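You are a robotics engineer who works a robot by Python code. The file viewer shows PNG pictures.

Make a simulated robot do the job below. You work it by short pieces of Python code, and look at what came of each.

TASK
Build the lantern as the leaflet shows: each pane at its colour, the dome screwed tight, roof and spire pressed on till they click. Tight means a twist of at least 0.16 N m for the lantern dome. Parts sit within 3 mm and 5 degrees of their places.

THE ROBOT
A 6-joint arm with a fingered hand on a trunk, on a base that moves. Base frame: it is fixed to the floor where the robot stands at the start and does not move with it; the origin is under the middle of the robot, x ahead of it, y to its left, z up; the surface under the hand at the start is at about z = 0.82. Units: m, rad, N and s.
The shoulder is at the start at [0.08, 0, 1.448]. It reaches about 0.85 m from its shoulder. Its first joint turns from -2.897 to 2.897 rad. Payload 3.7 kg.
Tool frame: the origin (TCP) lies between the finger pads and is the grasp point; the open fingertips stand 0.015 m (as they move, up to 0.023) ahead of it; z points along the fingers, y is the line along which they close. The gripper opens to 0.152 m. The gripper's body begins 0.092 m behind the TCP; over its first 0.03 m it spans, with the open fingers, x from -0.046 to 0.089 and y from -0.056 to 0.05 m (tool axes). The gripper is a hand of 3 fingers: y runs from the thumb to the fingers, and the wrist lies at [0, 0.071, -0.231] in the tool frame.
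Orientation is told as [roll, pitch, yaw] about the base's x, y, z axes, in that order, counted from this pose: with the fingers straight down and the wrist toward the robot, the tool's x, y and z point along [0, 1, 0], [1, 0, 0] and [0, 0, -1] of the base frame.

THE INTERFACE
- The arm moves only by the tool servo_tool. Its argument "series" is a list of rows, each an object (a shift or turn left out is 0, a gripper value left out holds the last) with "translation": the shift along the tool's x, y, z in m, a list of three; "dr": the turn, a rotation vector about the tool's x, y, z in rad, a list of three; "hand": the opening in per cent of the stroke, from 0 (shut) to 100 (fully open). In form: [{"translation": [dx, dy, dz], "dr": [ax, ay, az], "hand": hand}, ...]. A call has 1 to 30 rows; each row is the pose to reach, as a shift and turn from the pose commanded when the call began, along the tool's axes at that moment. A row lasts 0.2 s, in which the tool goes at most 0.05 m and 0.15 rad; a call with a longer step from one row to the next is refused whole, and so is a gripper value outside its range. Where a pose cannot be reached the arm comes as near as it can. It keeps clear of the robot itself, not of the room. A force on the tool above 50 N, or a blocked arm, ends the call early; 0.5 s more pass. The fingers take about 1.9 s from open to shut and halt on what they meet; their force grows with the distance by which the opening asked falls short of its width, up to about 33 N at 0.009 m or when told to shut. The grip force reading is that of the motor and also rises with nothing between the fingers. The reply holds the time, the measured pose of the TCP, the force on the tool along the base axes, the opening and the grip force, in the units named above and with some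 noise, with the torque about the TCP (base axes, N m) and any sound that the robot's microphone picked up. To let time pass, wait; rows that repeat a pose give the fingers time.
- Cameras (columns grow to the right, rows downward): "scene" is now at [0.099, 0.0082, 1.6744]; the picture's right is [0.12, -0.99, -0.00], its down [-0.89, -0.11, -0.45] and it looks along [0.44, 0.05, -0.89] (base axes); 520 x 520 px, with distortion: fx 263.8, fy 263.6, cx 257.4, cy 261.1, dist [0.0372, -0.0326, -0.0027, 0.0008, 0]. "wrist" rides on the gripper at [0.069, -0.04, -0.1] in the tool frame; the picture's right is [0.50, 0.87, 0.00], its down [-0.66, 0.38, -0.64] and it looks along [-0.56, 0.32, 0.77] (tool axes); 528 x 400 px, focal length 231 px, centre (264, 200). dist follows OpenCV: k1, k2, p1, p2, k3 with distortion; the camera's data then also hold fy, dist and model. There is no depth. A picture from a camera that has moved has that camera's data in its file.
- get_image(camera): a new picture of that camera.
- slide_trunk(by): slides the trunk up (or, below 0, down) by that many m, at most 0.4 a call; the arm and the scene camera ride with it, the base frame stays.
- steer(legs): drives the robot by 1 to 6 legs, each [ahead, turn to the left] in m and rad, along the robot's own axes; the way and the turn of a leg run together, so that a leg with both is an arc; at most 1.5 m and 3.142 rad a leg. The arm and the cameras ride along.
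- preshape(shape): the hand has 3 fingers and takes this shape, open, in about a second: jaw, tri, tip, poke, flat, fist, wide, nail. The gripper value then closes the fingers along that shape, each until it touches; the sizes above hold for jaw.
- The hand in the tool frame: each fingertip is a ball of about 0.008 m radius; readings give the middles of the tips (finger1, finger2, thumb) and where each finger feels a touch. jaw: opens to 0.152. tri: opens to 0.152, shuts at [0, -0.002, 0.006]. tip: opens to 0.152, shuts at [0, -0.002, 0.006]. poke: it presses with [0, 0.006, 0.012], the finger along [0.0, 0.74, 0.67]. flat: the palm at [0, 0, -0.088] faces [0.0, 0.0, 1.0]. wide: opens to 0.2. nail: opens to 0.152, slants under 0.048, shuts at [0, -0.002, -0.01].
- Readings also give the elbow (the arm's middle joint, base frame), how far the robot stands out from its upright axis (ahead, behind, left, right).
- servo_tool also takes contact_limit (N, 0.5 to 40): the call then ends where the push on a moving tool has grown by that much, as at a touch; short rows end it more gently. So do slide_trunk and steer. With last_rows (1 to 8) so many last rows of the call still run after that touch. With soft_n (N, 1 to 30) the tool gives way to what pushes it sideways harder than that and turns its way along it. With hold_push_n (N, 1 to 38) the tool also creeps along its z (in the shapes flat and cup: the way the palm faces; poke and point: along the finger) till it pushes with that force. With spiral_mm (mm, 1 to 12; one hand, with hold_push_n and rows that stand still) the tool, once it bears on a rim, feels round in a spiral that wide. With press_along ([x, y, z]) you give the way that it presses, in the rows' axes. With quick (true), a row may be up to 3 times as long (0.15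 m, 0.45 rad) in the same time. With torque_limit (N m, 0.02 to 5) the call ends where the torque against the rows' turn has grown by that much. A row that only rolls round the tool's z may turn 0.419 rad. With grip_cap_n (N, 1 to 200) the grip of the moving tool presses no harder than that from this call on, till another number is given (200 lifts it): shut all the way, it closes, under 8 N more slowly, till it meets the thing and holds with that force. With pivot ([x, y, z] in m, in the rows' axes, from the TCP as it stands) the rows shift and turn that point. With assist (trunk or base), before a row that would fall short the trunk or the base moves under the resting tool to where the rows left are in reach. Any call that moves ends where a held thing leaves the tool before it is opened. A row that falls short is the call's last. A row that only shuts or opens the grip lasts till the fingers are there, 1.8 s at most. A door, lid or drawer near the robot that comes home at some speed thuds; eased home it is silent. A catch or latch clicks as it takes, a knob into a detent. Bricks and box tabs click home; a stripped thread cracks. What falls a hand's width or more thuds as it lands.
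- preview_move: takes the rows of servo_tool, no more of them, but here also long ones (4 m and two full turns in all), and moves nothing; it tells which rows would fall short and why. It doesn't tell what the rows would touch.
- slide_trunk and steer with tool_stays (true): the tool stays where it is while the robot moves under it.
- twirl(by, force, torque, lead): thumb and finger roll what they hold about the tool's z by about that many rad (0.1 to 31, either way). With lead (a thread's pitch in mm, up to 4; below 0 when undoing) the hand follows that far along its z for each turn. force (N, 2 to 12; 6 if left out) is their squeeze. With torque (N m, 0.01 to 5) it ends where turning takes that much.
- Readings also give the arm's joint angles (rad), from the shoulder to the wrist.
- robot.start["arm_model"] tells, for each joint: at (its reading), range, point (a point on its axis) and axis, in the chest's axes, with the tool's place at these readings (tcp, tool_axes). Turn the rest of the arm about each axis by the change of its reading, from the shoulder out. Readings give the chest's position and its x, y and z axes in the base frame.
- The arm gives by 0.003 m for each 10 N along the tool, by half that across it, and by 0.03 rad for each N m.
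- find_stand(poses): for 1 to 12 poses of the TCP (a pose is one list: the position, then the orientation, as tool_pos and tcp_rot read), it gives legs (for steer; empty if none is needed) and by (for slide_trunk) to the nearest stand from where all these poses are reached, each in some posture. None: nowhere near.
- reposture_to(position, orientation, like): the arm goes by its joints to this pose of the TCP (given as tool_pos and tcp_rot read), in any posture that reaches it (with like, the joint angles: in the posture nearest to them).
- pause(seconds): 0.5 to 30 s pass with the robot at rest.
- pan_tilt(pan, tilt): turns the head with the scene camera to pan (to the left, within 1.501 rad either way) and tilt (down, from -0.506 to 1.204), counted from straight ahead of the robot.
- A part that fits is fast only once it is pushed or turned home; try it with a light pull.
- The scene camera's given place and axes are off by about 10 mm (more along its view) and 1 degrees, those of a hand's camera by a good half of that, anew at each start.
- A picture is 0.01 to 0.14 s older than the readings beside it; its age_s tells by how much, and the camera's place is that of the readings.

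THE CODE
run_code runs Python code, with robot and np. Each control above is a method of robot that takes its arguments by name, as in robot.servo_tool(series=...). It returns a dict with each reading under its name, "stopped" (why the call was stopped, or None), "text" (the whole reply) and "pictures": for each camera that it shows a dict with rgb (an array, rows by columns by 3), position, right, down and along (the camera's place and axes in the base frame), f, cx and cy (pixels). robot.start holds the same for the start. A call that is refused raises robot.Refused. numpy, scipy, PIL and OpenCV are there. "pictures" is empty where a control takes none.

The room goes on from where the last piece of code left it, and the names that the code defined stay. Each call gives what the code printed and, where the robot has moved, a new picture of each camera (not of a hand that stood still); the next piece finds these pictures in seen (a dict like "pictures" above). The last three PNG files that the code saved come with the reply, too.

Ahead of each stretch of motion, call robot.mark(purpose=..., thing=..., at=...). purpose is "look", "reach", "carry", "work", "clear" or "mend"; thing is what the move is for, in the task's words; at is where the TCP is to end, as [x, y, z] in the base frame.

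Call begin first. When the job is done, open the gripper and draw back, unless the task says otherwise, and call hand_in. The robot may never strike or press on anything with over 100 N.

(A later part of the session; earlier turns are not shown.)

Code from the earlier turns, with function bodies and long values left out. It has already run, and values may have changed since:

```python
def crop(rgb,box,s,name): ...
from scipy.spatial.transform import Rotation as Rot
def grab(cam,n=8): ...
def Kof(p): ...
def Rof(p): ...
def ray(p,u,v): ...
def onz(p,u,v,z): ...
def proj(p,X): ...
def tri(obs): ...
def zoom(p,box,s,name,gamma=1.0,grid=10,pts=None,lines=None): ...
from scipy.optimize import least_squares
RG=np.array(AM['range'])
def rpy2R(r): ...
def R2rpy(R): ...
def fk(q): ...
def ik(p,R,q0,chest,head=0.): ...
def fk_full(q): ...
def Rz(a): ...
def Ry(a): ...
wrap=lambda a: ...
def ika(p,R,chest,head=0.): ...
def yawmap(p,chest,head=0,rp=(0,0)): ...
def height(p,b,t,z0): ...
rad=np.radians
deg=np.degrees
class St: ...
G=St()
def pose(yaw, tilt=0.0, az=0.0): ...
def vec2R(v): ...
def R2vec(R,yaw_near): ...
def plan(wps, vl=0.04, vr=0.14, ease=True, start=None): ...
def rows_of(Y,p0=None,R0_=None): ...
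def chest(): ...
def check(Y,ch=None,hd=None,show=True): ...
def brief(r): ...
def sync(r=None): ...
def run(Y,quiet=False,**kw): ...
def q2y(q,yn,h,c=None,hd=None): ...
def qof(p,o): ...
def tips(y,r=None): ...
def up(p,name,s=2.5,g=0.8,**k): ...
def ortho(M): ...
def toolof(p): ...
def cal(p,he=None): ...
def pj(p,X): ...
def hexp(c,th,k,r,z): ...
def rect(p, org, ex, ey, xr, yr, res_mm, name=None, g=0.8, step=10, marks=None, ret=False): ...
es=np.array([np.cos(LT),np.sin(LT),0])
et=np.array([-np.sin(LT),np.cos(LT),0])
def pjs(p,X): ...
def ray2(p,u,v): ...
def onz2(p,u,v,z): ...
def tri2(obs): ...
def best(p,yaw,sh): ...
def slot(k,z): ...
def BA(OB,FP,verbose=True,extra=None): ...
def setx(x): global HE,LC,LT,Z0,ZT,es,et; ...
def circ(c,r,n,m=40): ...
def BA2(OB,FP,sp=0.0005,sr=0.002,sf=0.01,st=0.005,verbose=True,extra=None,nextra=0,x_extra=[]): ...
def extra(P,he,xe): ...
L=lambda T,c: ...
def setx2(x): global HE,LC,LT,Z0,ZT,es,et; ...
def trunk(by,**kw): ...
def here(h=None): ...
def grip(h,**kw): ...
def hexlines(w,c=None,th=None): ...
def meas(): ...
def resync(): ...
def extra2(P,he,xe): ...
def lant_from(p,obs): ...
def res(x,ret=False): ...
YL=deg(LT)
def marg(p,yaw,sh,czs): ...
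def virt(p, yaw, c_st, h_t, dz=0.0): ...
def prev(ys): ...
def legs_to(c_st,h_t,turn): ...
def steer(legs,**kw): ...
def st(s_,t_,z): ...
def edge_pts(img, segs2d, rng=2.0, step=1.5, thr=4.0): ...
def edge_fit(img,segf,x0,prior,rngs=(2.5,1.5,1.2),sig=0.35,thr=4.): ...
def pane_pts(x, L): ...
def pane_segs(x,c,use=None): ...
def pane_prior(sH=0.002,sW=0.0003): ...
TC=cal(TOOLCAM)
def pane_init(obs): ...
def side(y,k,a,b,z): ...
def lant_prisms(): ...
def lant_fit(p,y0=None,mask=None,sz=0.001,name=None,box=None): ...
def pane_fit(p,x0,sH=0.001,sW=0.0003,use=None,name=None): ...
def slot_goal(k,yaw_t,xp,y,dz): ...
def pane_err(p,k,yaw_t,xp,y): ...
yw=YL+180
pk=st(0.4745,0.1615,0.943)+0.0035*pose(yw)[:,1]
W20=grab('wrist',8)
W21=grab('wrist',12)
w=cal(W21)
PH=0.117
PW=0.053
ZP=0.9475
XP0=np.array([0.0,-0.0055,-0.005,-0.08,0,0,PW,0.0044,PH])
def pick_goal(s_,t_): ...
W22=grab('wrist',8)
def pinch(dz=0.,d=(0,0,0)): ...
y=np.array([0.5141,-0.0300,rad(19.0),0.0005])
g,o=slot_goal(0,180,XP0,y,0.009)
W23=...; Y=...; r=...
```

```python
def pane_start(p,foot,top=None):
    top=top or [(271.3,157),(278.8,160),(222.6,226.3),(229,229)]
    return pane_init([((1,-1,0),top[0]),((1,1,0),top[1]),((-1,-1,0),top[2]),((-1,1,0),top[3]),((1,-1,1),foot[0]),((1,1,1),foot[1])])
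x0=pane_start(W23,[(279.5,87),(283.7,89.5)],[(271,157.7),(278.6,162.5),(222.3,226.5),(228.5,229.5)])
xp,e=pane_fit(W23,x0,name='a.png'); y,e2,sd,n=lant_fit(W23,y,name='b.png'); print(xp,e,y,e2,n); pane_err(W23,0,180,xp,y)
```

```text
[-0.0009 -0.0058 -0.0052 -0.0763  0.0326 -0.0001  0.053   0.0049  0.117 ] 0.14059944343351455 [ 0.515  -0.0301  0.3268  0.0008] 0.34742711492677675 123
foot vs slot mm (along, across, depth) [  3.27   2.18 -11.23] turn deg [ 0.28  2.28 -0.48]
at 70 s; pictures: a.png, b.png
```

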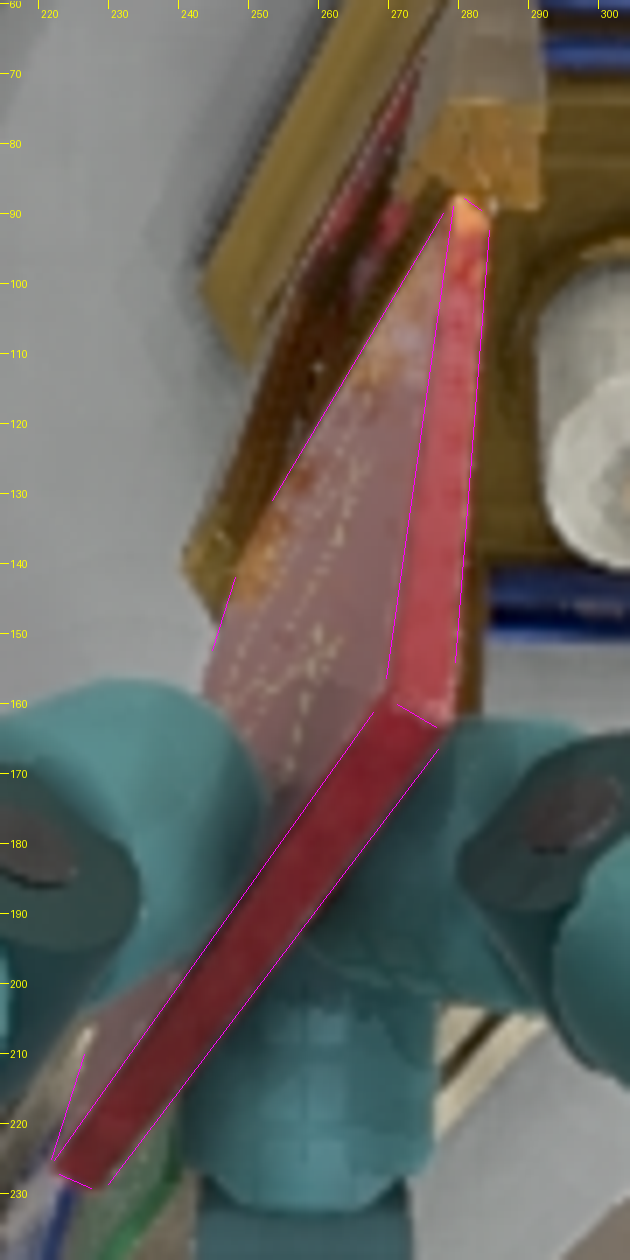

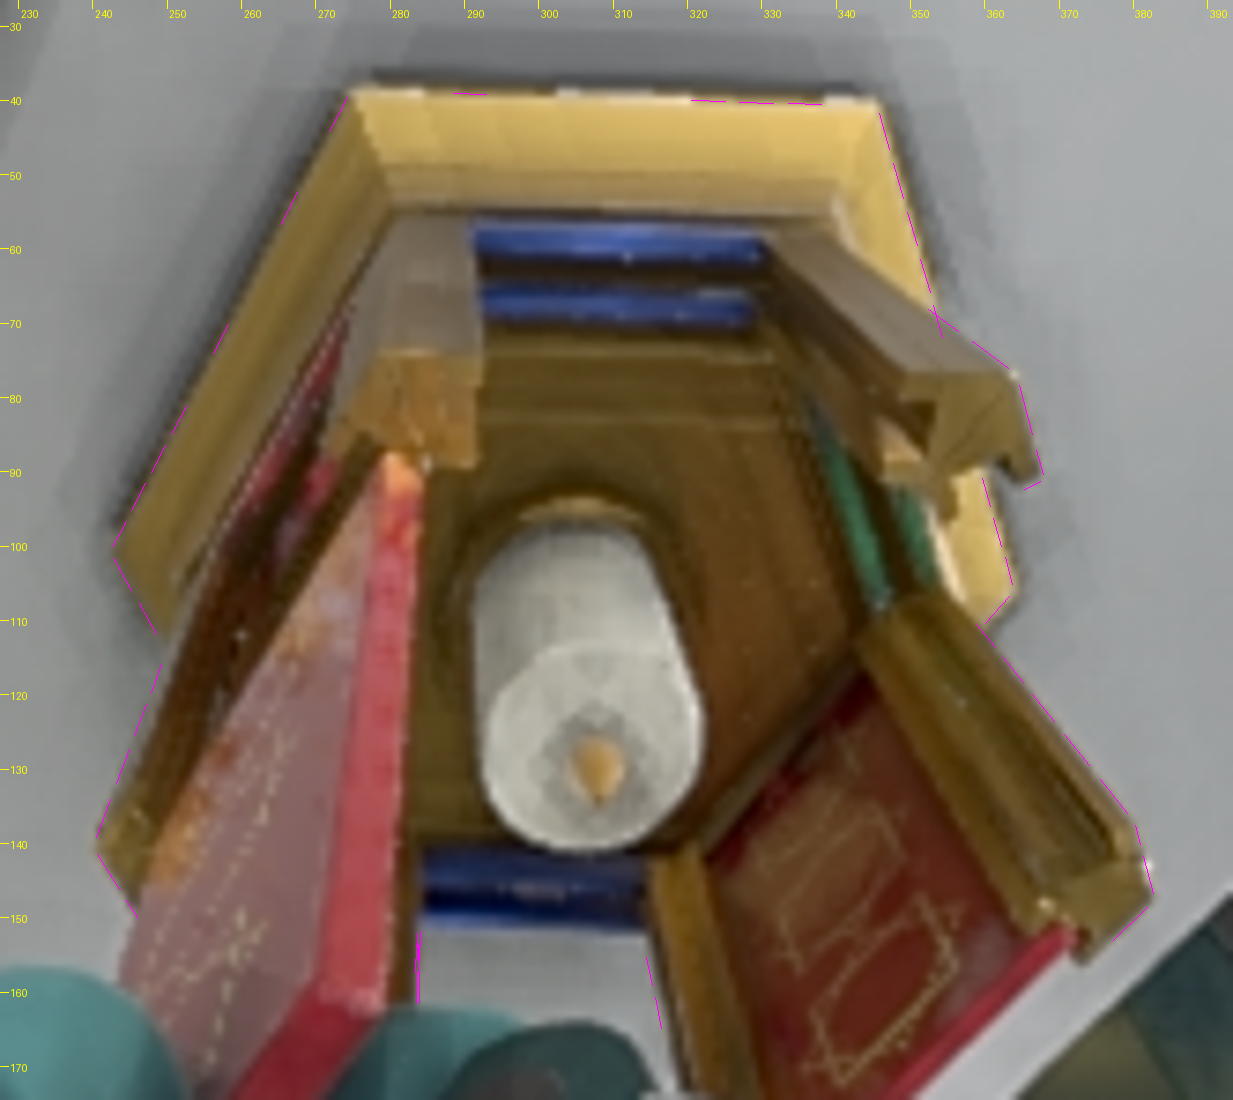

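```python
resync(); g,o=slot_goal(0,180,xp,y,0.003); print(g,o)
Y=plan([(g,o,0)],vl=0.004,vr=0.03); print(check(Y,show=False))
r=run(Y)
W24=grab('wrist',16); xp,e=pane_fit(W24,xp,name='a.png'); y,e2,sd,n=lant_fit(W24,y); print(xp,e,y,e2); pane_err(W24,0,180,xp,y)
```

```text
[ 0.5631 -0.0146  1.0841] [198.7175   3.541    3.1695]
0.09775366141544417
stopped : None | t : 71.4 | tool_pos : [0.5638, -0.0144, 1.0841] | tcp_rot : [-0.037, 0.075, -2.818] | ft_force : [-0.2, -0.4, 0.0] | wrist_torque : [-0.01, 0.02, -0.02] | gripper_width : 0.0035 | grip_force : 10.0 | fingertips : [[0.0055, 0.0039, 0.005], [-0.006, 0.0038, 0.0056], [-0.0006, -0.0131, 0.0075]] | touch : [[0.0025, 0.0005, 0.0055], [-0.0039, 0.0007, 0.0056], [0.0002, -0.0069, 0.0058]] | joint angles : [-1.361, 0.314, 0.0, 1.969, -0.19, -1.529, -2.883] | joints allow a turn about the tool's z of : [1.222, 0.0] | trunk travel left (down, up) : [-0.838, 0.002] | robot x, y, heading : [0.1384, -0.2103, -0.727] | chest position : [0.1339, -0.2099, 1.4774] | 
err mm [ 0.7  0.2 -0. ]
[-0.0006 -0.0061 -0.0059 -0.077   0.04    0.0025  0.053   0.0047  0.1169] 0.13705643472526455 [ 0.515  -0.0298  0.3278  0.0008] 0.4082401554903405
foot vs slot mm (along, across, depth) [ 0.6  -1.   -3.27] turn deg [-0.08  0.23  0.25]
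at 71 s; pictures: scene, wrist, a.png
```

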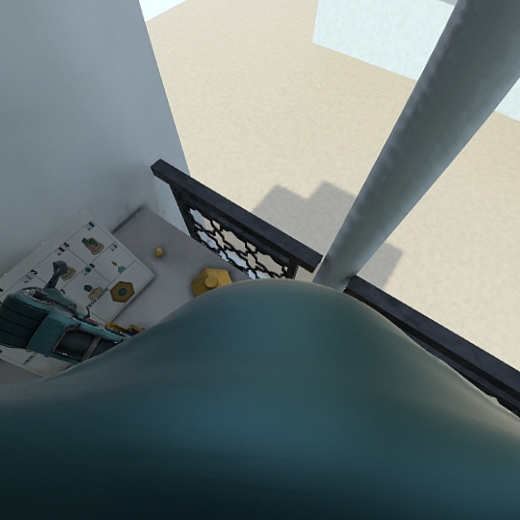

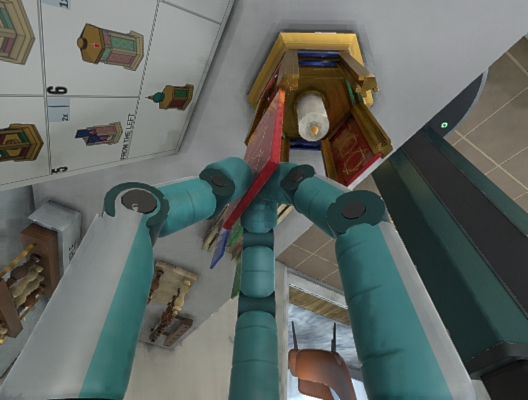

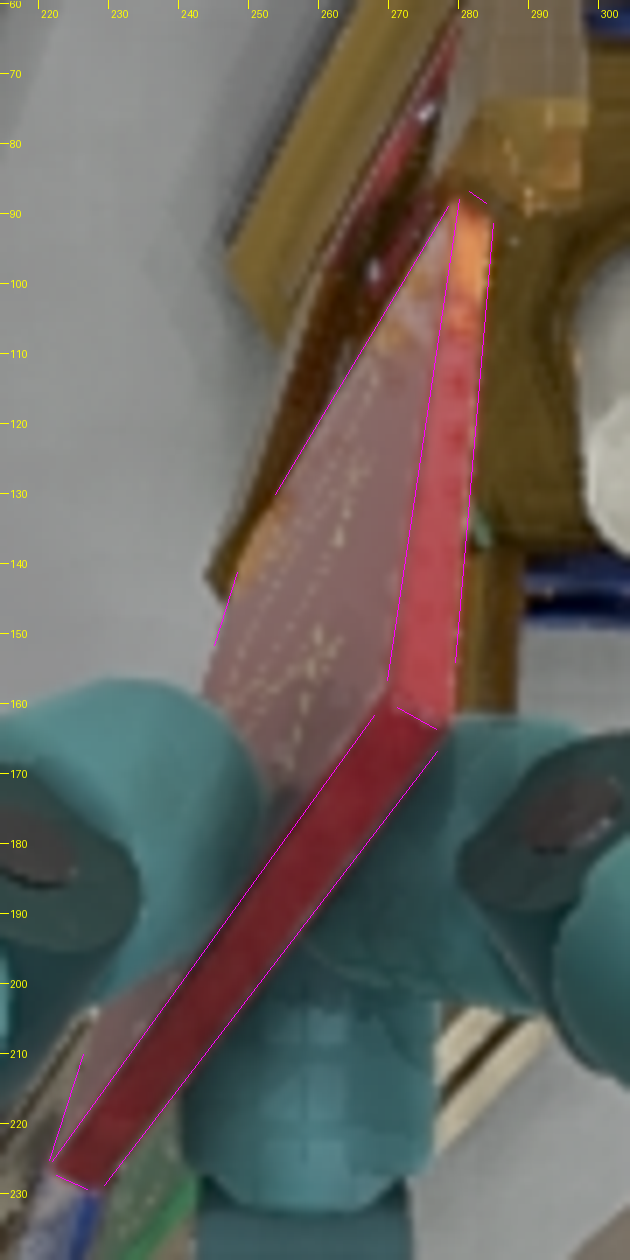

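```python
def feed(k,yaw_t,xp,y,p,bias=(0,-0.0002),depths=(-0.0025,-0.0012,0,0.0015,0.0035,0.007,0.012,0.02,0.04,0.06,0.08,0.1,0.108,0.112,0.115,0.118,0.121,0.124),lim=3.):
    d,rv=pane_err(p,k,yaw_t,xp,y); Rd=pose(deg(y[2])+yaw_t); o=R2vec(G.R,G.yaw)
    Y=np.array([np.r_[G.p+Rd@[bias[0]-d[0],bias[1]-d[1],z-d[2]],o,0] for z in depths]); print('margin',check(Y,show=False))
    z0=toolof(p)[0][2]; r=run(Y,contact_limit=lim); dep=d[2]+z0-meas()[0][2]; print('depth reached',round(dep,4)); return r,dep
r,dep=feed(0,180,xp,y,W24)
W25=grab('wrist',8); zoom(W25,(180,60,390,260),6,'a.png',0.8)
```

```text
foot vs slot mm (along, across, depth) [ 0.6  -1.   -3.27] turn deg [-0.08  0.23  0.25]
margin 0.11548799469104187
t: 78.1
tool_pos: [0.564, -0.0138, 0.9643]
tcp_rot: [-0.037, 0.075, -2.818]
ft_force: [-0.4, -0.4, 0.4]
wrist_torque: [0.03, -0.01, 0.01]
gripper_width: 0.0034
grip_force: 10.3
shape: jaw
fingertips: [[0.0055, 0.0039, 0.005], [-0.006, 0.0035, 0.0064], [-0.0006, -0.0131, 0.0075]]
touch: [-, [-0.003, 0.0001, 0.0057], [0.0009, -0.0077, 0.006]]
joint angles: [-1.363, 0.188, 0.0, 1.667, -0.213, -1.108, -2.796]
elbow: [0.2745, -0.2043, 1.1484]
joints allow a turn about the tool's z of: [1.745, -0.175]
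trunk travel left (down, up): [-0.838, 0.002]
robot x, y, heading: [0.1384, -0.2103, -0.727]
stands out: [0.3, 0.268, 0.485, 0.304]
chest position: [0.1343, -0.2098, 1.4774]
chest axes: [[0.7473, -0.6645, -0.0001], [0.6645, 0.7473, -0.0003], [0.0003, 0.0002, 1.0]]
head pan, tilt: [0.12, 1.107]
stopped in row 18: the force on the tool changed by as much as was asked; the commanded pose now lies on the row's line, as far along as the tool got
depth reached 0.1188
at 78 s; pictures: scene, wrist, a.png
```

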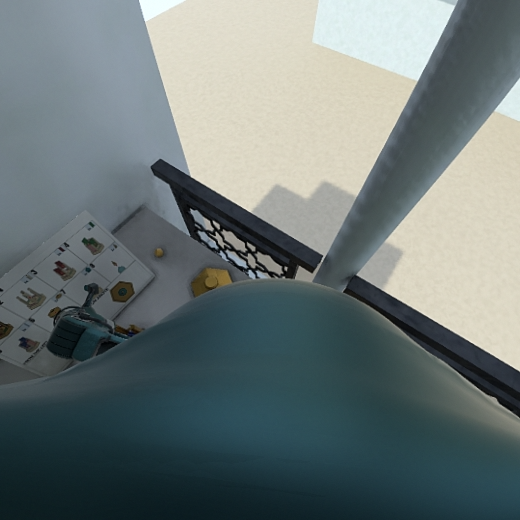

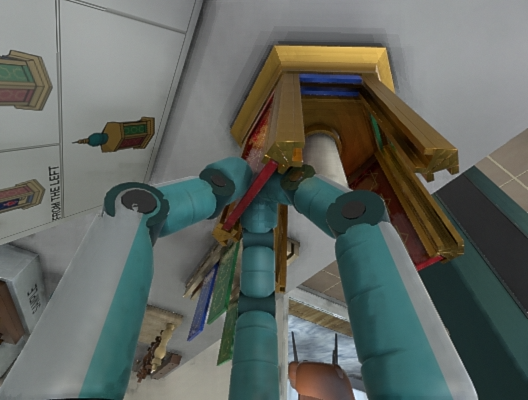

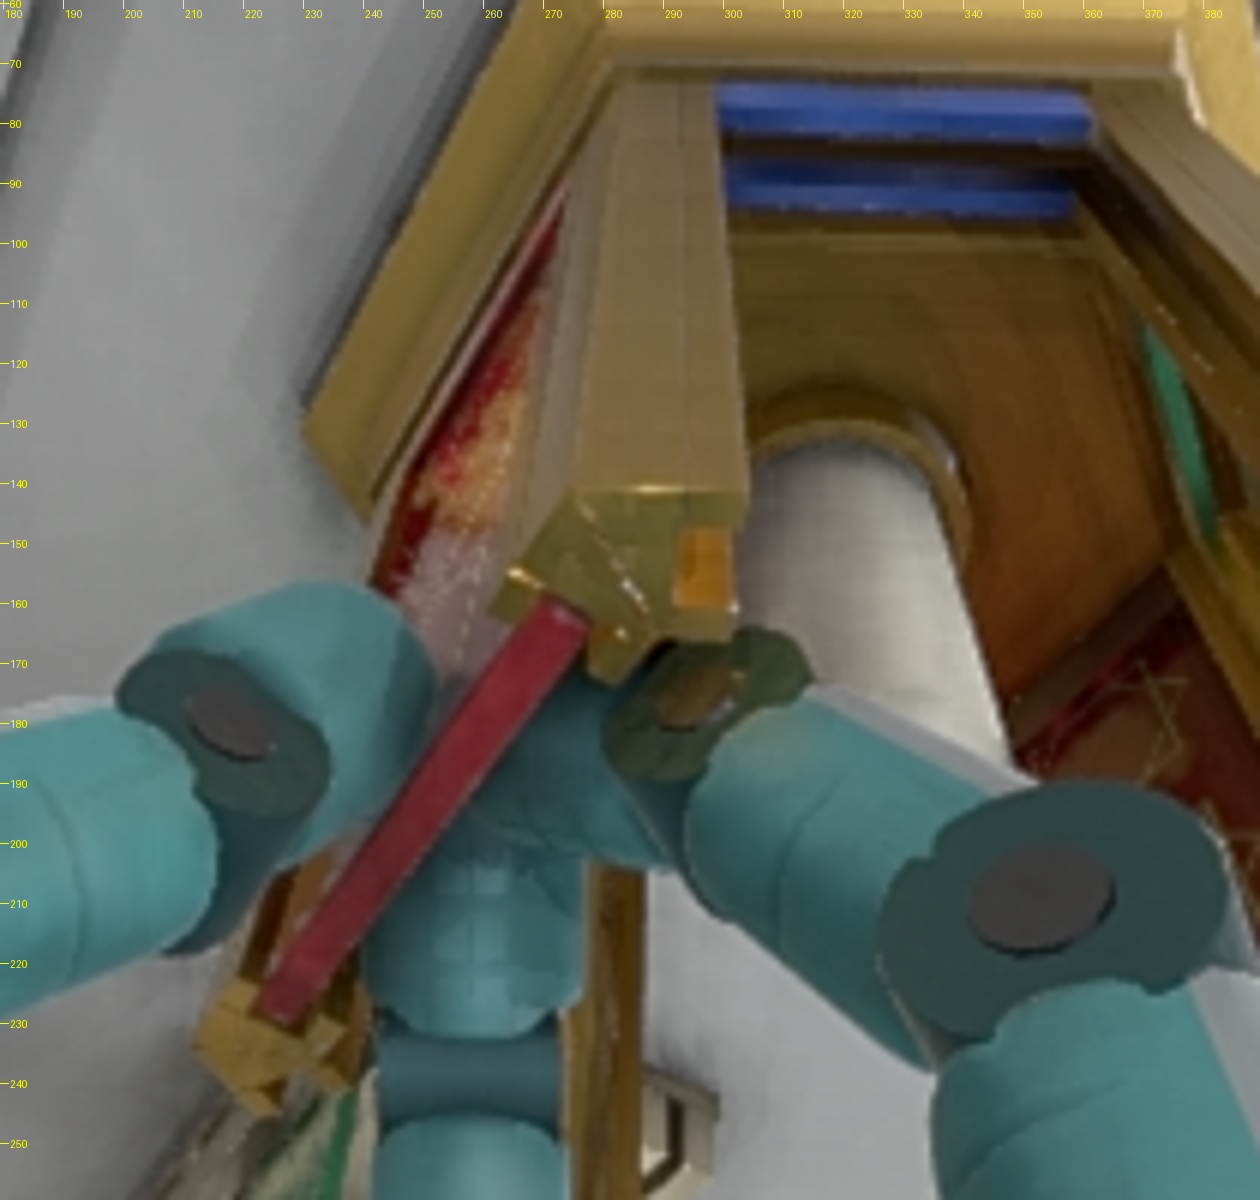

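```python
def release(h=10):
    resync(); o=R2vec(G.R,G.yaw); r=grip(h); return o
robot.mark(purpose='clear',thing='red pane',at=[G.p[0],G.p[1],1.01])
o=release(10)
Y=plan([(G.p+[0,0,0.04],o,12)],vl=0.02); r=run(Y)
W26=grab('wrist',8); y,e2,sd,n=lant_fit(W26,y); print(y,e2); zoom(W26,(180,20,460,280),4.5,'a.png',0.8)
def marg2(g,o,sh,czs):
    m=(-9,0)
    for cz in czs:
        so=ika(g,vec2R(o),[sh[0]-0.08,sh[1],cz])
        if so:
            q=so[0][0]; mm=min(q[5]-RG[5,0],RG[6,1]-abs(q[6]),(q[3]-0.4))
            if q[6]>0: mm=-9
            if mm>m[0]: m=(mm,cz)
    return m
CZS=np.arange(1.477,1.2,-0.015)
GP=[pick_goal(0.4755,0.0052),pick_goal(0.3955,0.1654),slot_goal(1,60,XP0,y,0.007),slot_goal(4,60,XP0,y,0.007)]
TT=np.arange(-0.03,-0.12,-0.02);print(TT)
for ss in np.arange(0.0,-0.09,-0.01):
    print(round(ss,2),' | '.join(' '.join(f'{marg2(g,o_,ss*es+t*et,CZS)[0]:5.2f}' for g,o_ in GP) for t in TT))
```

```text
stopped : None | t : 79.3 | tool_pos : [0.5635, -0.0139, 0.9641] | tcp_rot : [-0.037, 0.075, -2.816] | ft_force : [0.4, -0.1, -0.4] | mean force : [0.04, 0.09, 0.07] | wrist_torque : [0.04, 0.03, 0.03] | gripper_width : 0.0147 | grip_force : 0.0 | fingertips : [[0.0138, 0.0079, 0.0058], [-0.0142, 0.0079, 0.0058], [0.0002, -0.0159, 0.006]] | joint angles : [-1.363, 0.187, 0.0, 1.667, -0.213, -1.108, -2.796] | joints allow a turn about the tool's z of : [1.745, -0.175] | trunk travel left (down, up) : [-0.838, 0.002] | robot x, y, heading : [0.1384, -0.2103, -0.727] | chest position : [0.134, -0.2099, 1.4774] | 
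err mm [-0.2 -2.   2.5]
stopped : None | t : 80.3 | tool_pos : [0.5642, -0.0134, 1.0033] | tcp_rot : [-0.037, 0.077, -2.818] | ft_force : [-0.5, 0.2, -0.1] | wrist_torque : [0.0, 0.03, 0.0] | gripper_width : 0.0169 | grip_force : 0.0 | fingertips : [[0.0151, 0.0092, 0.006], [-0.015, 0.0082, 0.0064], [-0.0013, -0.0163, 0.0057]] | joint angles : [-1.363, 0.213, 0.0, 1.782, -0.201, -1.243, -2.826] | joints allow a turn about the tool's z of : [1.571, 0.0] | trunk travel left (down, up) : [-0.838, 0.002] | robot x, y, heading : [0.1384, -0.2103, -0.727] | chest position : [0.134, -0.2099, 1.4774] | 
err mm [ 0.5 -1.5  1.7]
[ 0.514  -0.0286  0.3235 -0.0006] 0.3735260609136487
[-0.03 -0.05 -0.07 -0.09 -0.11]
0.0 -0.03  0.49 -0.03 -0.01 |  0.03  0.54 -0.06 -0.05 |  0.09  0.59 -0.08 -0.09 |  0.15  0.64 -0.11 -0.12 |  0.21  0.69 -0.13 -0.15
-0.01 -0.03  0.48  0.01  0.01 |  0.03  0.53 -0.02 -0.03 |  0.09  0.58 -0.04 -0.07 |  0.15  0.63 -0.06 -0.10 |  0.21  0.68 -0.08 -0.13
-0.02 -0.03  0.47  0.07  0.03 |  0.03  0.52  0.04 -0.01 |  0.09  0.57  0.02 -0.04 |  0.15  0.62 -0.00 -0.08 |  0.20  0.67 -0.02 -0.11
-0.03 -0.03  0.46  0.07  0.06 |  0.03  0.52  0.07  0.02 |  0.09  0.57  0.05 -0.02 |  0.14  0.62  0.03 -0.05 |  0.20  0.67  0.02 -0.09
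-0.04 -0.03  0.46  0.05  0.09 |  0.03  0.51  0.02  0.04 |  0.08  0.56 -0.00  0.01 |  0.14  0.61 -0.02 -0.03 |  0.20  0.66 -0.03 -0.06
-0.05 -0.03  0.45 -0.02  0.12 |  0.02  0.50 -0.03  0.08 |  0.08  0.55 -0.04  0.04 |  0.14  0.61 -0.07  0.00 |  0.20  0.66 -0.06 -0.03
-0.06 -0.03  0.44 -9.00  0.17 |  0.02  0.50 -9.00  0.12 |  0.08  0.55 -9.00  0.08 |  0.14  0.60 -9.00  0.04 |  0.20  0.66 -9.00  0.01
-0.07 -0.03  0.44 -9.00  0.14 |  0.03  0.49 -9.00  0.14 |  0.08  0.55 -9.00  0.13 |  0.14  0.60 -9.00  0.09 |  0.20  0.66 -9.00  0.06
-0.08 -0.03  0.44 -9.00  0.13 |  0.03  0.49 -9.00  0.12 |  0.09  0.55 -9.00  0.11 |  0.15  0.60 -9.00  0.11 |  0.21  0.62 -9.00  0.10
at 80 s; pictures: scene, wrist, a.png
```

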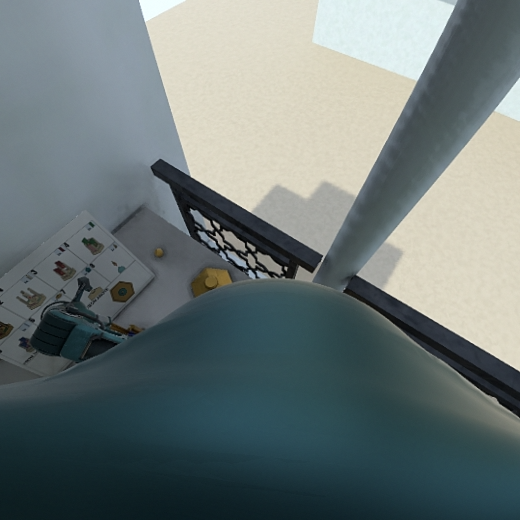

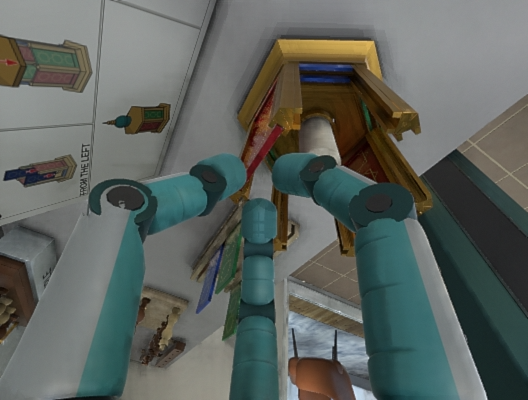

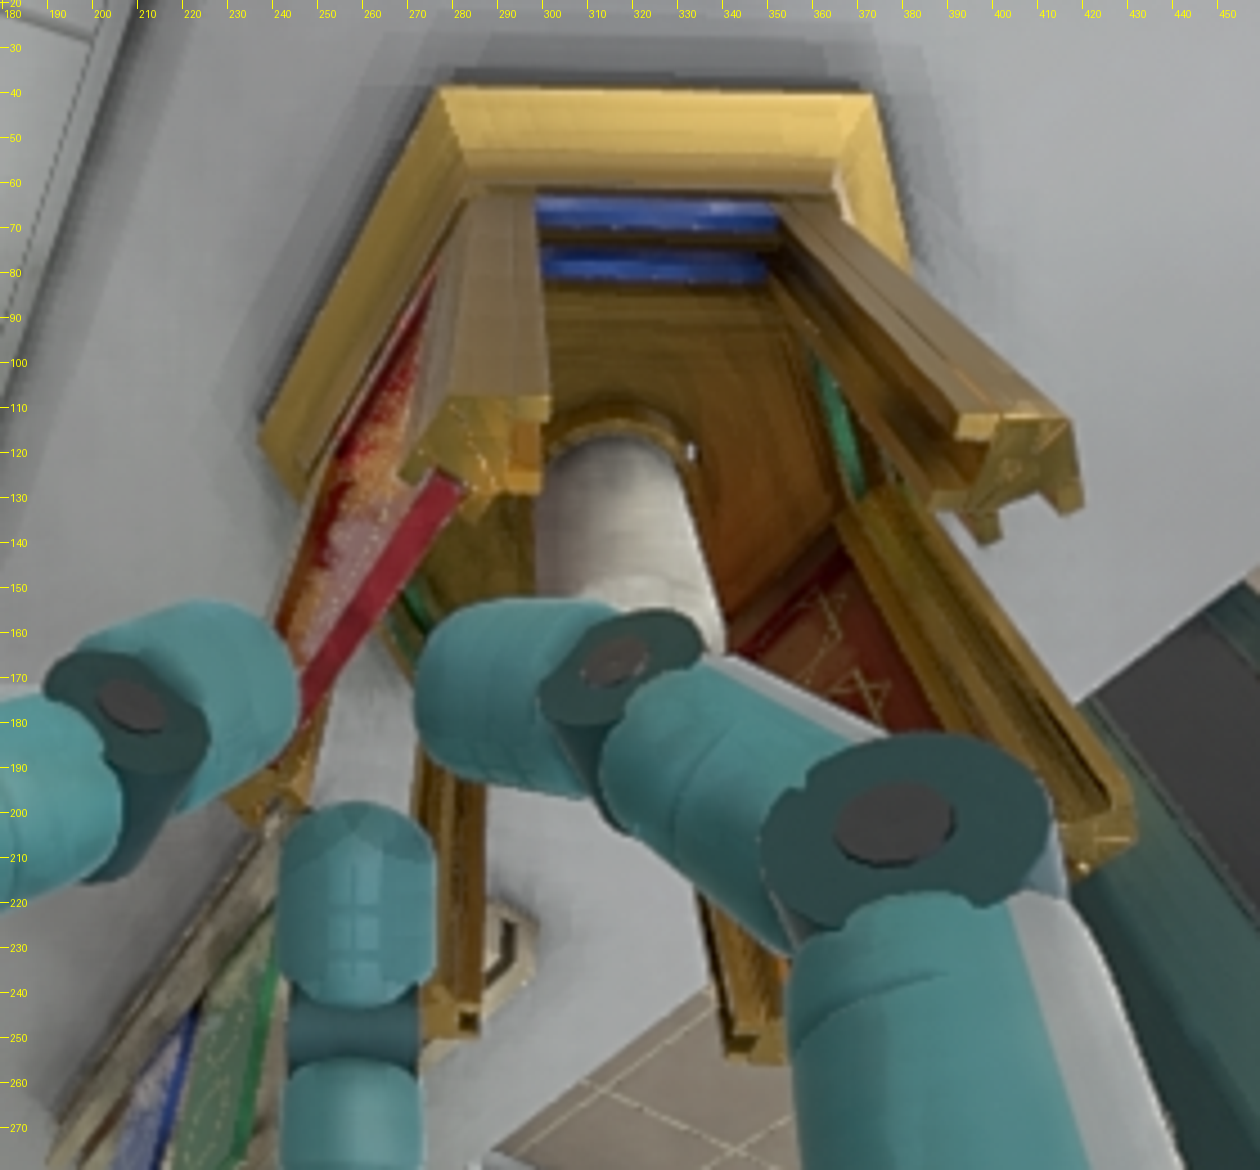

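```python
y=np.array([0.5145,-0.0293,rad(18.85),0.0003])
for ss,t in ((-0.015,-0.05),(-0.02,-0.05),(-0.025,-0.05),(-0.03,-0.05),(-0.02,-0.06),(-0.025,-0.06),(-0.03,-0.06)):
    sh=ss*es+t*et; out=[]
    for dz in (0.010,0.003,-0.006):
        g,o_=slot_goal(1,60,XP0,y,dz); so=ika(g,vec2R(o_),[sh[0]-0.08,sh[1],1.479])
        out.append((round(so[0][0][5]-RG[5,0],3),round(so[0][0][3],2)) if so else None)
    print(ss,t,round(marg2(*GP[0],sh,[1.479])[0],3),np.array([o if o else (9,9) for o in out]).tolist())
```

```text
-0.015 -0.05 0.03 [[0.006, 0.7], [0.027, 0.67], [0.056, 0.63]]
-0.02 -0.05 0.029 [[0.036, 0.63], [0.059, 0.59], [0.093, 0.54]]
-0.025 -0.05 0.028 [[0.074, 0.54], [0.102, 0.49], [0.149, 0.4]]
-0.03 -0.05 0.028 [[0.132, 0.39], [9.0, 9.0], [9.0, 9.0]]
-0.02 -0.06 0.059 [[0.023, 0.63], [0.046, 0.6], [0.08, 0.54]]
-0.025 -0.06 0.058 [[0.061, 0.54], [0.089, 0.49], [0.135, 0.41]]
-0.03 -0.06 0.058 [[0.118, 0.4], [0.183, 0.27], [9.0, 9.0]]
at 80 s; pictures: none, as the robot has not moved
```

```python
def sim_legs(legs):
    c,h=chest(); c=c[:2].copy()
    for d,th in legs:
        L=d*(np.sinc(th/2/np.pi)); c=c+L*np.array([np.cos(h+th/2),np.sin(h+th/2)]); h=h+th
    sh=c+0.08*np.array([np.cos(h),np.sin(h)]); return np.array([sh@es[:2],sh@et[:2]]),c,h
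s=least_squares(lambda v:sim_legs([[v[0],0],[-0.04,v[1]]])[0]-[-0.023,-0.057],[-0.24,0.3]); lg=[[float(s.x[0]),0.],[-0.04,float(s.x[1])]]
_,c,h=sim_legs(lg); c0,h0=chest(); pn=(Rz(h-h0)@(G.p-c0))[:2]+c; print(lg,deg(h)-YL,'hand ends at',pn@es[:2],pn@et[:2],'pred',sim_legs(lg))
gF,oF=GP[0]
robot.mark(purpose='reach',thing='green pane',at=gF.tolist())
r=steer(lg)
W27=grab('wrist',8); up(W27,'a.png')
```

```text
[[-0.23751249040308672, 0.0], [-0.04, 0.3371148909571994]] -41.26581801650397 hand ends at 0.34522820620359185 0.1966149194868003 pred (array([-0.023, -0.057]), array([-0.0773, -0.031 ]), np.float64(-0.38970184370367456))
t: 83.4
tool_pos: [0.2624, 0.2975, 1.0035]
tcp_rot: [-0.037, 0.075, -2.48]
ft_force: [-0.8, -0.1, 0.0]
wrist_torque: [0.04, 0.02, 0.04]
gripper_width: 0.0169
grip_force: 0.1
shape: jaw
fingertips: [[0.0151, 0.0092, 0.006], [-0.015, 0.0082, 0.0064], [-0.0013, -0.0163, 0.0057]]
joint angles: [-1.363, 0.213, 0.0, 1.782, -0.201, -1.246, -2.826]
elbow: [0.0549, 0.0286, 1.1519]
trunk travel left (down, up): [-0.838, 0.002]
robot x, y, heading: [-0.0762, -0.0307, -0.384]
stands out: [0.301, 0.268, 0.488, 0.304]
chest position: [-0.0778, -0.0296, 1.4776]
chest axes: [[0.9257, -0.3782, -0.0008], [0.3782, 0.9257, 0.0003], [0.0006, -0.0005, 1.0]]
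head pan, tilt: [0.12, 1.107]
centre s,t -0.08319521572575912 -0.0027488325420804 heading_t -41.160296256505646 shoulder s,t -0.022965521778100555 -0.055402265164952974
at 83 s; pictures: scene, wrist, a.png
```

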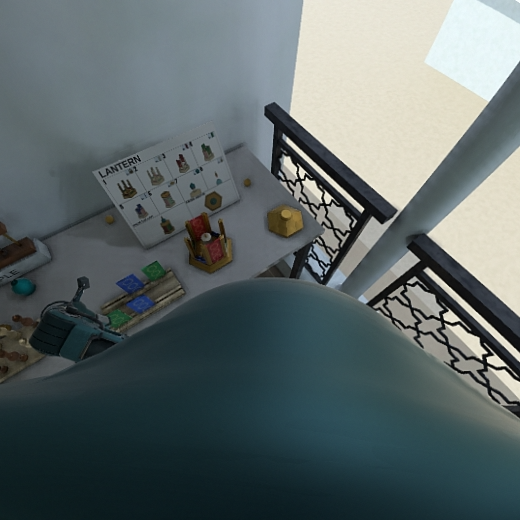

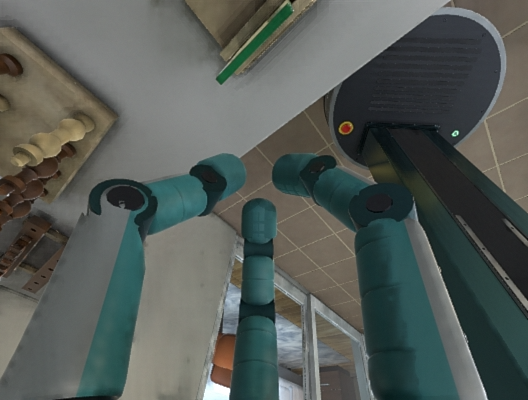

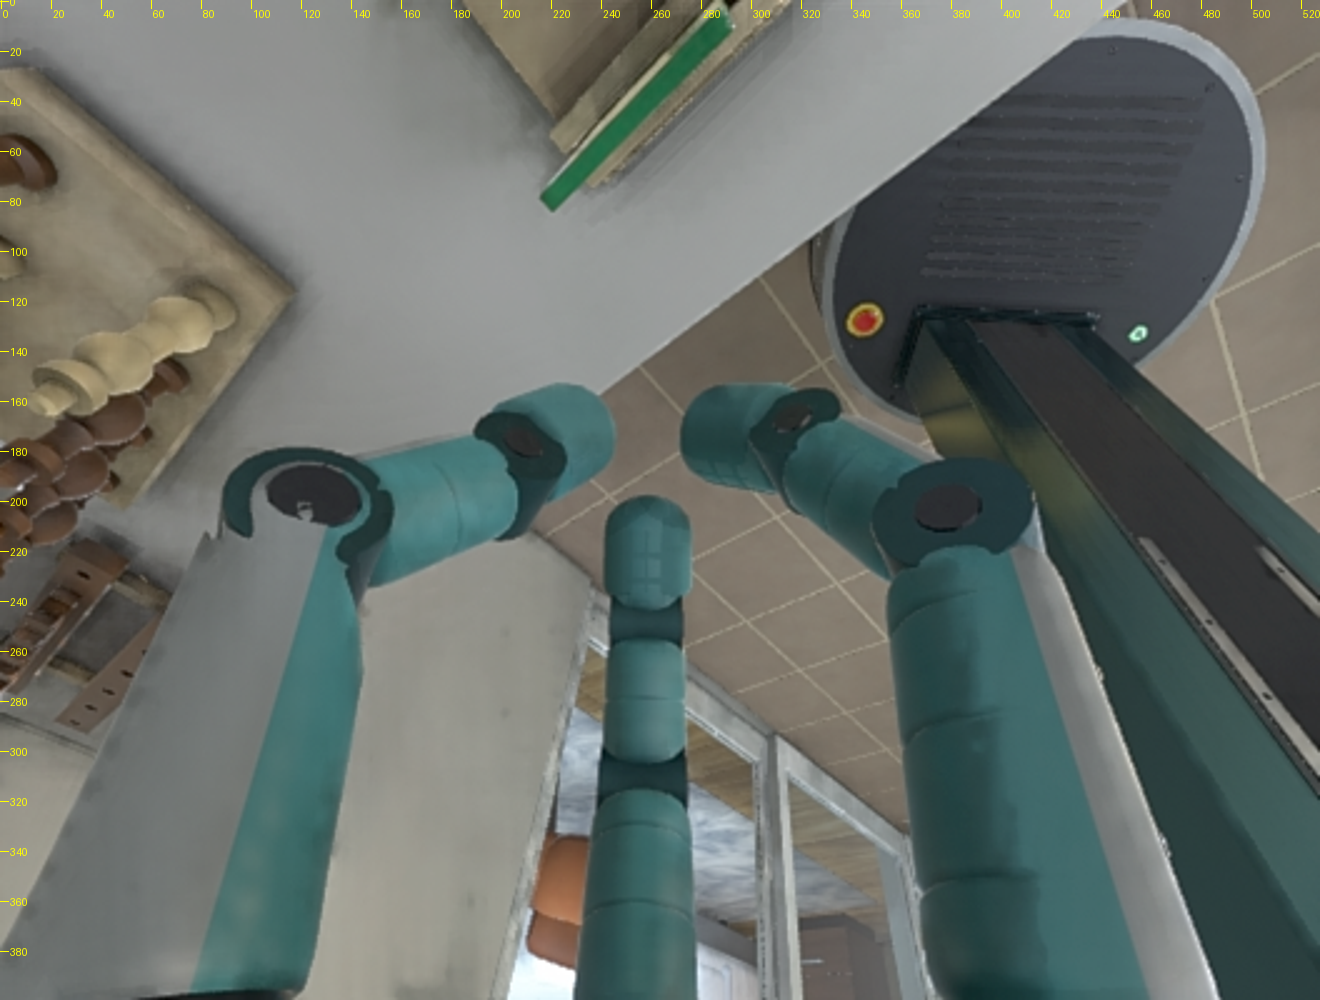

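```python
resync()
Y=plan([(gF+[0,0,0.05]+0.05*et-0.01*es,oF+[2,0,0],23),(gF+[0,0,0.028],oF,25)]); print(check(Y,show=False)); pv=prev(Y); print(pv)
def top_edge(p,s_,t_):
    # fit the standing pane's top face in the room, from its four edges
    w=cal(p); c=st(s_,t_,ZP)
    def segf(v):
        cc=c+v[0]*es+v[1]*et+[0,0,v[3]]; a=Rz(v[2])@et; b=Rz(v[2])@es
        L=[((.9,-1),(-.9,-1)),((.9,1),(-.9,1)),((1,-.6),(1,.6)),((-1,-.6),(-1,.6))]
        return [pj(w,np.array([cc+i*a*0.0534/2+j*b*0.0044/2 for i,j in l])) for l in L]
    best=None
    for d0 in (-0.003,-0.0015,0,0.0015,0.003):
        for d1 in (-0.002,0,0.002):
            E=edge_pts(p['rgb'],segf([d0,d1,0,0]),1.3); sc=sum(np.mean([e[2] for e in E if e[0]==i] or [0])*len([e for e in E if e[0]==i])/max(1,int(np.linalg.norm(np.diff(sg,axis=0))/1.5)) for i,sg in enumerate(segf([d0,d1,0,0])))
            if best is None or sc>best[0]: best=(sc,d0,d1)
    v,Q,e,sd=edge_fit(p['rgb'],segf,[best[1],best[2],0,0],lambda v:[v[2]/0.03,v[3]/0.0004],rngs=(2,1.5))
    zoom(p,(190,60,330,250),6,'a.png',0.8,lines=segf(v)); print('top edge s,t',s_+v[0],t_+v[1],v,e); return s_+v[0],t_+v[1],v[3]
if 'every row' in pv:
    r=run(Y); W28=grab('wrist',10); a,b,dz=top_edge(W28,0.4755,0.0052)
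```

```text
0.02826704898755583
every row is in reach

stopped : None | t : 85.7 | tool_pos : [0.4423, 0.1569, 0.9707] | tcp_rot : [-0.002, 0.077, -2.814] | ft_force : [0.5, 0.3, 0.0] | wrist_torque : [-0.02, -0.02, 0.0] | gripper_width : 0.0361 | grip_force : 0.0 | fingertips : [[0.0229, 0.0133, 0.0055], [-0.0232, 0.0145, 0.0058], [-0.0003, -0.027, 0.0065]] | joint angles : [-0.864, 0.337, 0.0, 1.477, -0.119, -1.045, -2.976] | joints allow a turn about the tool's z of : [2.618, 0.0] | trunk travel left (down, up) : [-0.838, 0.002] | robot x, y, heading : [-0.0762, -0.0307, -0.384] | chest position : [-0.0778, -0.0294, 1.4782] | 
err mm [-1.4 -0.8  0.6]
top edge s,t 0.47550498883704073 0.004266744514476439 [ 0.     -0.0009 -0.0025 -0.0003] 0.09047019335083796
at 86 s; pictures: scene, wrist, a.png
```

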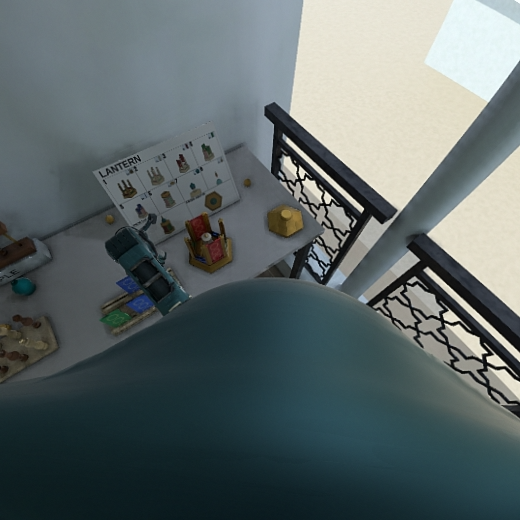

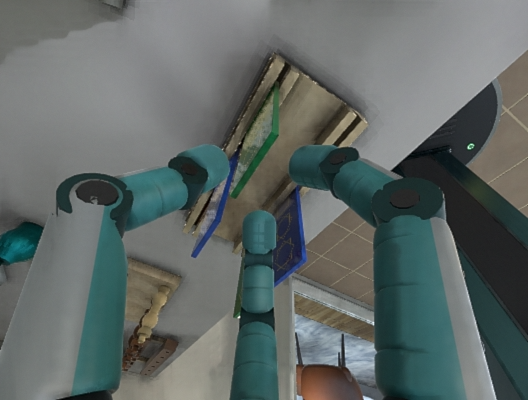

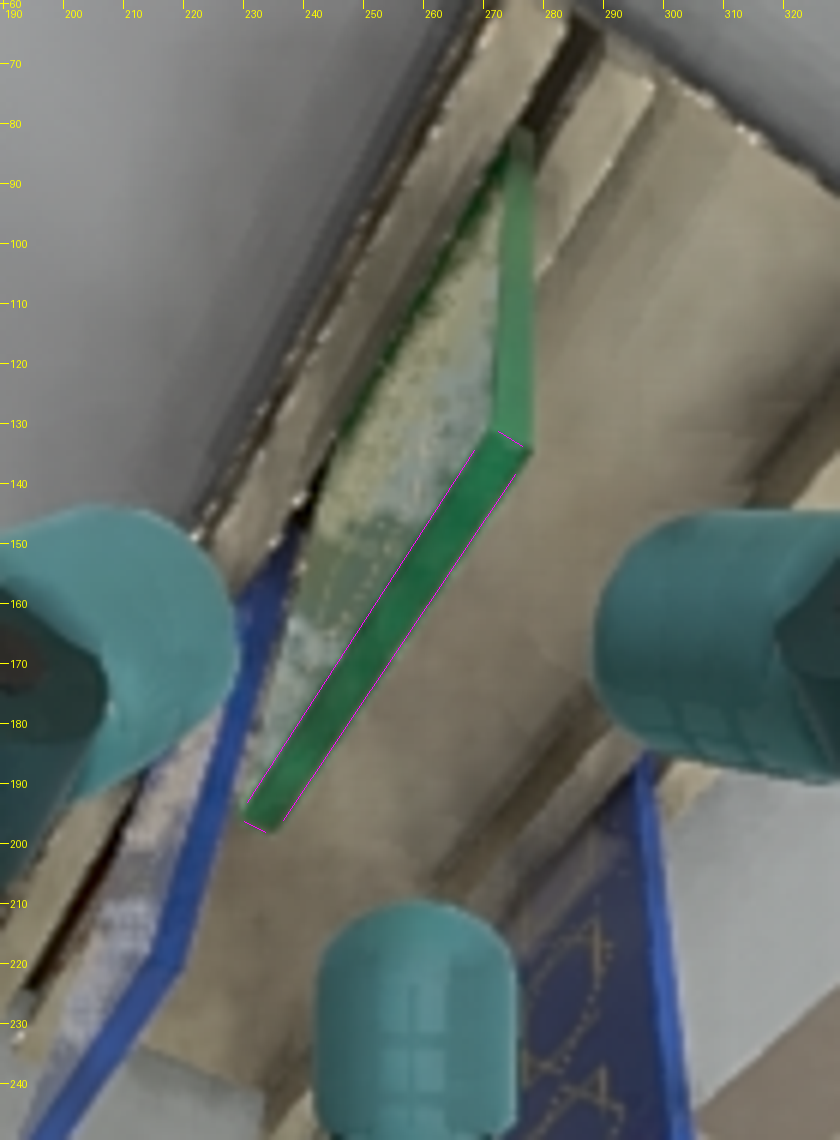

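```python
def pick(a,b):
    resync(); g,o=pick_goal(a,b)
    Y=plan([(g+[0,0,0.012],o,25),(g,o,22)],vl=0.012); Y=np.r_[Y,[np.r_[g,o,14],np.r_[g,o,0]]]; print(check(Y,show=False))
    r=run(Y,grip_cap_n=10)
    if r['grip_force']<7: r=grip(0)
    return r
r=pick(a,b)
def upright(yaw_t): return R2vec(pose(YL+yaw_t)@Rot.from_rotvec([-0.08,0,0]).as_matrix().T,YL+yaw_t)
def held(s_,t_,zfoot,yaw_t):
    o=upright(yaw_t); return (st(s_,t_,zfoot)-vec2R(o)@pane_pts(XP0,[(0,0,1)])[0],o,0)
g,o=slot_goal(1,60,XP0,y,0.008); p0=G.p.copy(); o0=R2vec(G.R,G.yaw)
Y=plan([(p0+[0,0,0.028],o0,0),held(0.477,0.002,0.91,165),held(0.487,-0.03,0.972,130),held(0.503,-0.10,0.984,88),(g,o,0)],vl=0.03,vr=0.125)
print(check(Y)); print(prev(Y))
```

```text
0.027932032663150252
stopped : None | t : 88.3 | tool_pos : [0.4437, 0.1576, 0.9427] | tcp_rot : [0.0, 0.079, -2.814] | ft_force : [0.2, -0.4, -0.2] | mean force : [-0.21, -0.1, 0.18] | wrist_torque : [0.03, -0.01, -0.04] | gripper_width : 0.0075 | grip_force : 3.5 | fingertips : [[0.0093, 0.0056, 0.0074], [-0.0104, 0.0065, 0.0058], [0.0002, -0.0146, 0.0067]] | touch : [[0.0089, -0.0022, 0.0066], None, [0.0001, -0.0072, 0.0059]] | joint angles : [-0.867, 0.342, 0.0, 1.36, -0.133, -0.934, -2.957] | joints allow a turn about the tool's z of : [2.094, 0.0] | trunk travel left (down, up) : [-0.838, 0.002] | robot x, y, heading : [-0.0762, -0.0307, -0.384] | chest position : [-0.0777, -0.0295, 1.4782] | 
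err mm [-0.3  0.7  0.6]
stopped : None | t : 88.9 | tool_pos : [0.4437, 0.1576, 0.9426] | tcp_rot : [0.0, 0.079, -2.814] | ft_force : [0.2, 0.6, -0.3] | mean force : [-0.2, 0.0, 0.19] | wrist_torque : [0.02, -0.02, 0.0] | gripper_width : 0.0068 | grip_force : 10.1 | fingertips : [[0.0058, 0.004, 0.0044], [-0.006, 0.0043, 0.0055], [-0.0001, -0.0123, 0.0059]] | touch : [[0.0032, 0.0009, 0.0049], [-0.0024, -0.0004, 0.0048], [-0.0006, -0.0076, 0.007]] | joint angles : [-0.867, 0.342, 0.0, 1.358, -0.133, -0.934, -2.955] | joints allow a turn about the tool's z of : [2.094, 0.0] | trunk travel left (down, up) : [-0.838, 0.002] | robot x, y, heading : [-0.0762, -0.0307, -0.384] | chest position : [-0.0776, -0.0294, 1.4782] | 
err mm [-0.3  0.7  0.5]
[  0.444   0.157   0.956 198.938   4.336   1.488   0.   ] (array([-0.86,  0.34,  0.  ,  1.42, -0.12, -0.98, -2.97]), np.float64(0.03))
[  0.444   0.157   0.984 197.385   4.371   1.366   0.   ] (array([-0.87,  0.35,  0.  ,  1.51, -0.14, -1.09, -2.95]), np.float64(0.05))
[  0.445   0.157   1.005 190.762   4.5     0.847   0.   ] (array([-0.89,  0.37,  0.  ,  1.56, -0.24, -1.18, -2.82]), np.float64(0.18))
[  0.445   0.156   1.021 184.1     4.573   0.327   0.   ] (array([-0.91,  0.39,  0.  ,  1.58, -0.33, -1.26, -2.7 ]), np.float64(0.3))
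[  0.447   0.155   1.037 177.439   4.542  -0.204   0.   ] (array([-0.93,  0.42,  0.  ,  1.59, -0.41, -1.35, -2.6 ]), np.float64(0.4))
[  0.451   0.151   1.052 170.779   4.454  -0.75    0.   ] (array([-0.94,  0.46,  0.  ,  1.59, -0.48, -1.43, -2.52]), np.float64(0.49))
[  0.455   0.146   1.065 164.119   4.322  -1.289   0.   ] (array([-0.94,  0.49,  0.  ,  1.58, -0.55, -1.5 , -2.44]), np.float64(0.51))
[  0.46    0.14    1.076 157.458   4.159  -1.797   0.   ] (array([-0.94,  0.53,  0.  ,  1.56, -0.6 , -1.57, -2.36]), np.float64(0.44))
[  0.465   0.134   1.082 150.793   3.978  -2.251   0.   ] (array([-0.93,  0.56,  0.  ,  1.52, -0.66, -1.62, -2.28]), np.float64(0.39))
[  0.47    0.127   1.086 144.127   3.761  -2.659   0.   ] (array([-0.93,  0.6 ,  0.  ,  1.47, -0.7 , -1.67, -2.2 ]), np.float64(0.34))
[  0.476   0.119   1.089 137.465   3.442  -3.079   0.   ] (array([-0.91,  0.63,  0.  ,  1.42, -0.74, -1.71, -2.12]), np.float64(0.29))
[  0.483   0.11    1.091 130.806   3.042  -3.487   0.   ] (array([-0.89,  0.67,  0.  ,  1.36, -0.77, -1.76, -2.03]), np.float64(0.25))
[  0.49    0.1     1.093 124.149   2.587  -3.851   0.   ] (array([-0.87,  0.71,  0.  ,  1.29, -0.8 , -1.79, -1.95]), np.float64(0.21))
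[  0.497   0.09    1.095 117.491   2.102  -4.143   0.   ] (array([-0.85,  0.75,  0.  ,  1.21, -0.81, -1.83, -1.86]), np.float64(0.17))
[  0.503   0.079   1.095 110.829   1.613  -4.333   0.   ] (array([-0.83,  0.79,  0.  ,  1.13, -0.82, -1.87, -1.77]), np.float64(0.14))
[  0.509   0.069   1.096 104.163   1.138  -4.404   0.   ] (array([-0.8 ,  0.83,  0.  ,  1.05, -0.82, -1.9 , -1.68]), np.float64(0.1))
[ 0.514  0.059  1.095 97.499  0.642 -4.443  0.   ] (array([-0.78,  0.88,  0.  ,  0.95, -0.81, -1.93, -1.57]), np.float64(0.07))
[ 0.519  0.049  1.093 90.837  0.116 -4.474  0.   ] (array([-0.75,  0.92,  0.  ,  0.84, -0.79, -1.95, -1.46]), np.float64(0.05))
[ 0.523  0.039  1.091 84.177 -0.433 -4.492  0.   ] (array([-0.72,  0.98,  0.  ,  0.71, -0.76, -1.96, -1.34]), np.float64(0.04))
[ 0.525  0.033  1.09  80.515 -0.744 -4.497  0.   ] (array([-0.71,  1.02,  0.  ,  0.63, -0.73, -1.96, -1.26]), np.float64(0.05))
[ 0.526  0.031  1.089 78.85  -0.886 -4.497  0.   ] (array([-0.7 ,  1.04,  0.  ,  0.58, -0.72, -1.96, -1.23]), np.float64(0.05))
0.03304590089607462
every row is in reach
at 89 s; pictures: scene, wrist
```

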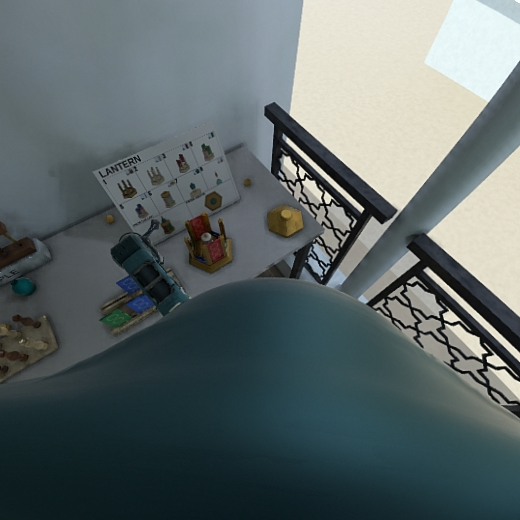

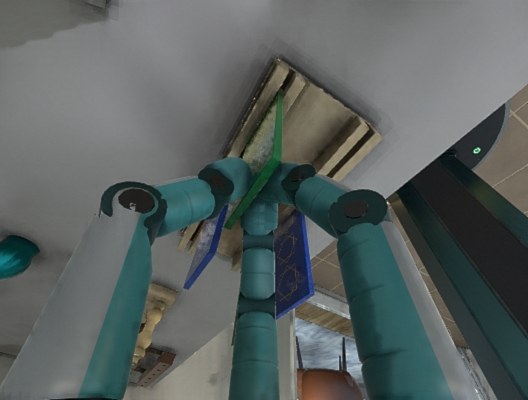

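```python
robot.mark(purpose='carry',thing='green pane',at=[g[0],g[1],0.965])
r=run(Y,grip_cap_n=12)
W29=grab('wrist',16); zoom(W29,(170,0,400,240),5,'a.png',0.8,lines=pane_segs(XP0,TC)+hexlines(cal(W29)))
```

```text
stopped : None | t : 93.5 | tool_pos : [0.5263, 0.031, 1.0903] | tcp_rot : [-0.005, 0.08, 1.374] | ft_force : [-0.1, -0.3, 0.8] | wrist_torque : [0.01, -0.03, 0.02] | gripper_width : 0.006 | grip_force : 12.2 | fingertips : [[0.0058, 0.004, 0.0044], [-0.0055, 0.0031, 0.0047], [-0.0001, -0.0123, 0.0059]] | touch : [None, None, [-0.0001, -0.0073, 0.0057]] | joint angles : [-0.703, 1.038, 0.0, 0.59, -0.726, -1.962, -1.229] | joints allow a turn about the tool's z of : [0.175, -1.745] | trunk travel left (down, up) : [-0.838, 0.002] | robot x, y, heading : [-0.0762, -0.0307, -0.384] | chest position : [-0.0776, -0.0294, 1.4782] | 
err mm [-0.   0.4  1.4]
at 93 s; pictures: scene, wrist, a.png
```

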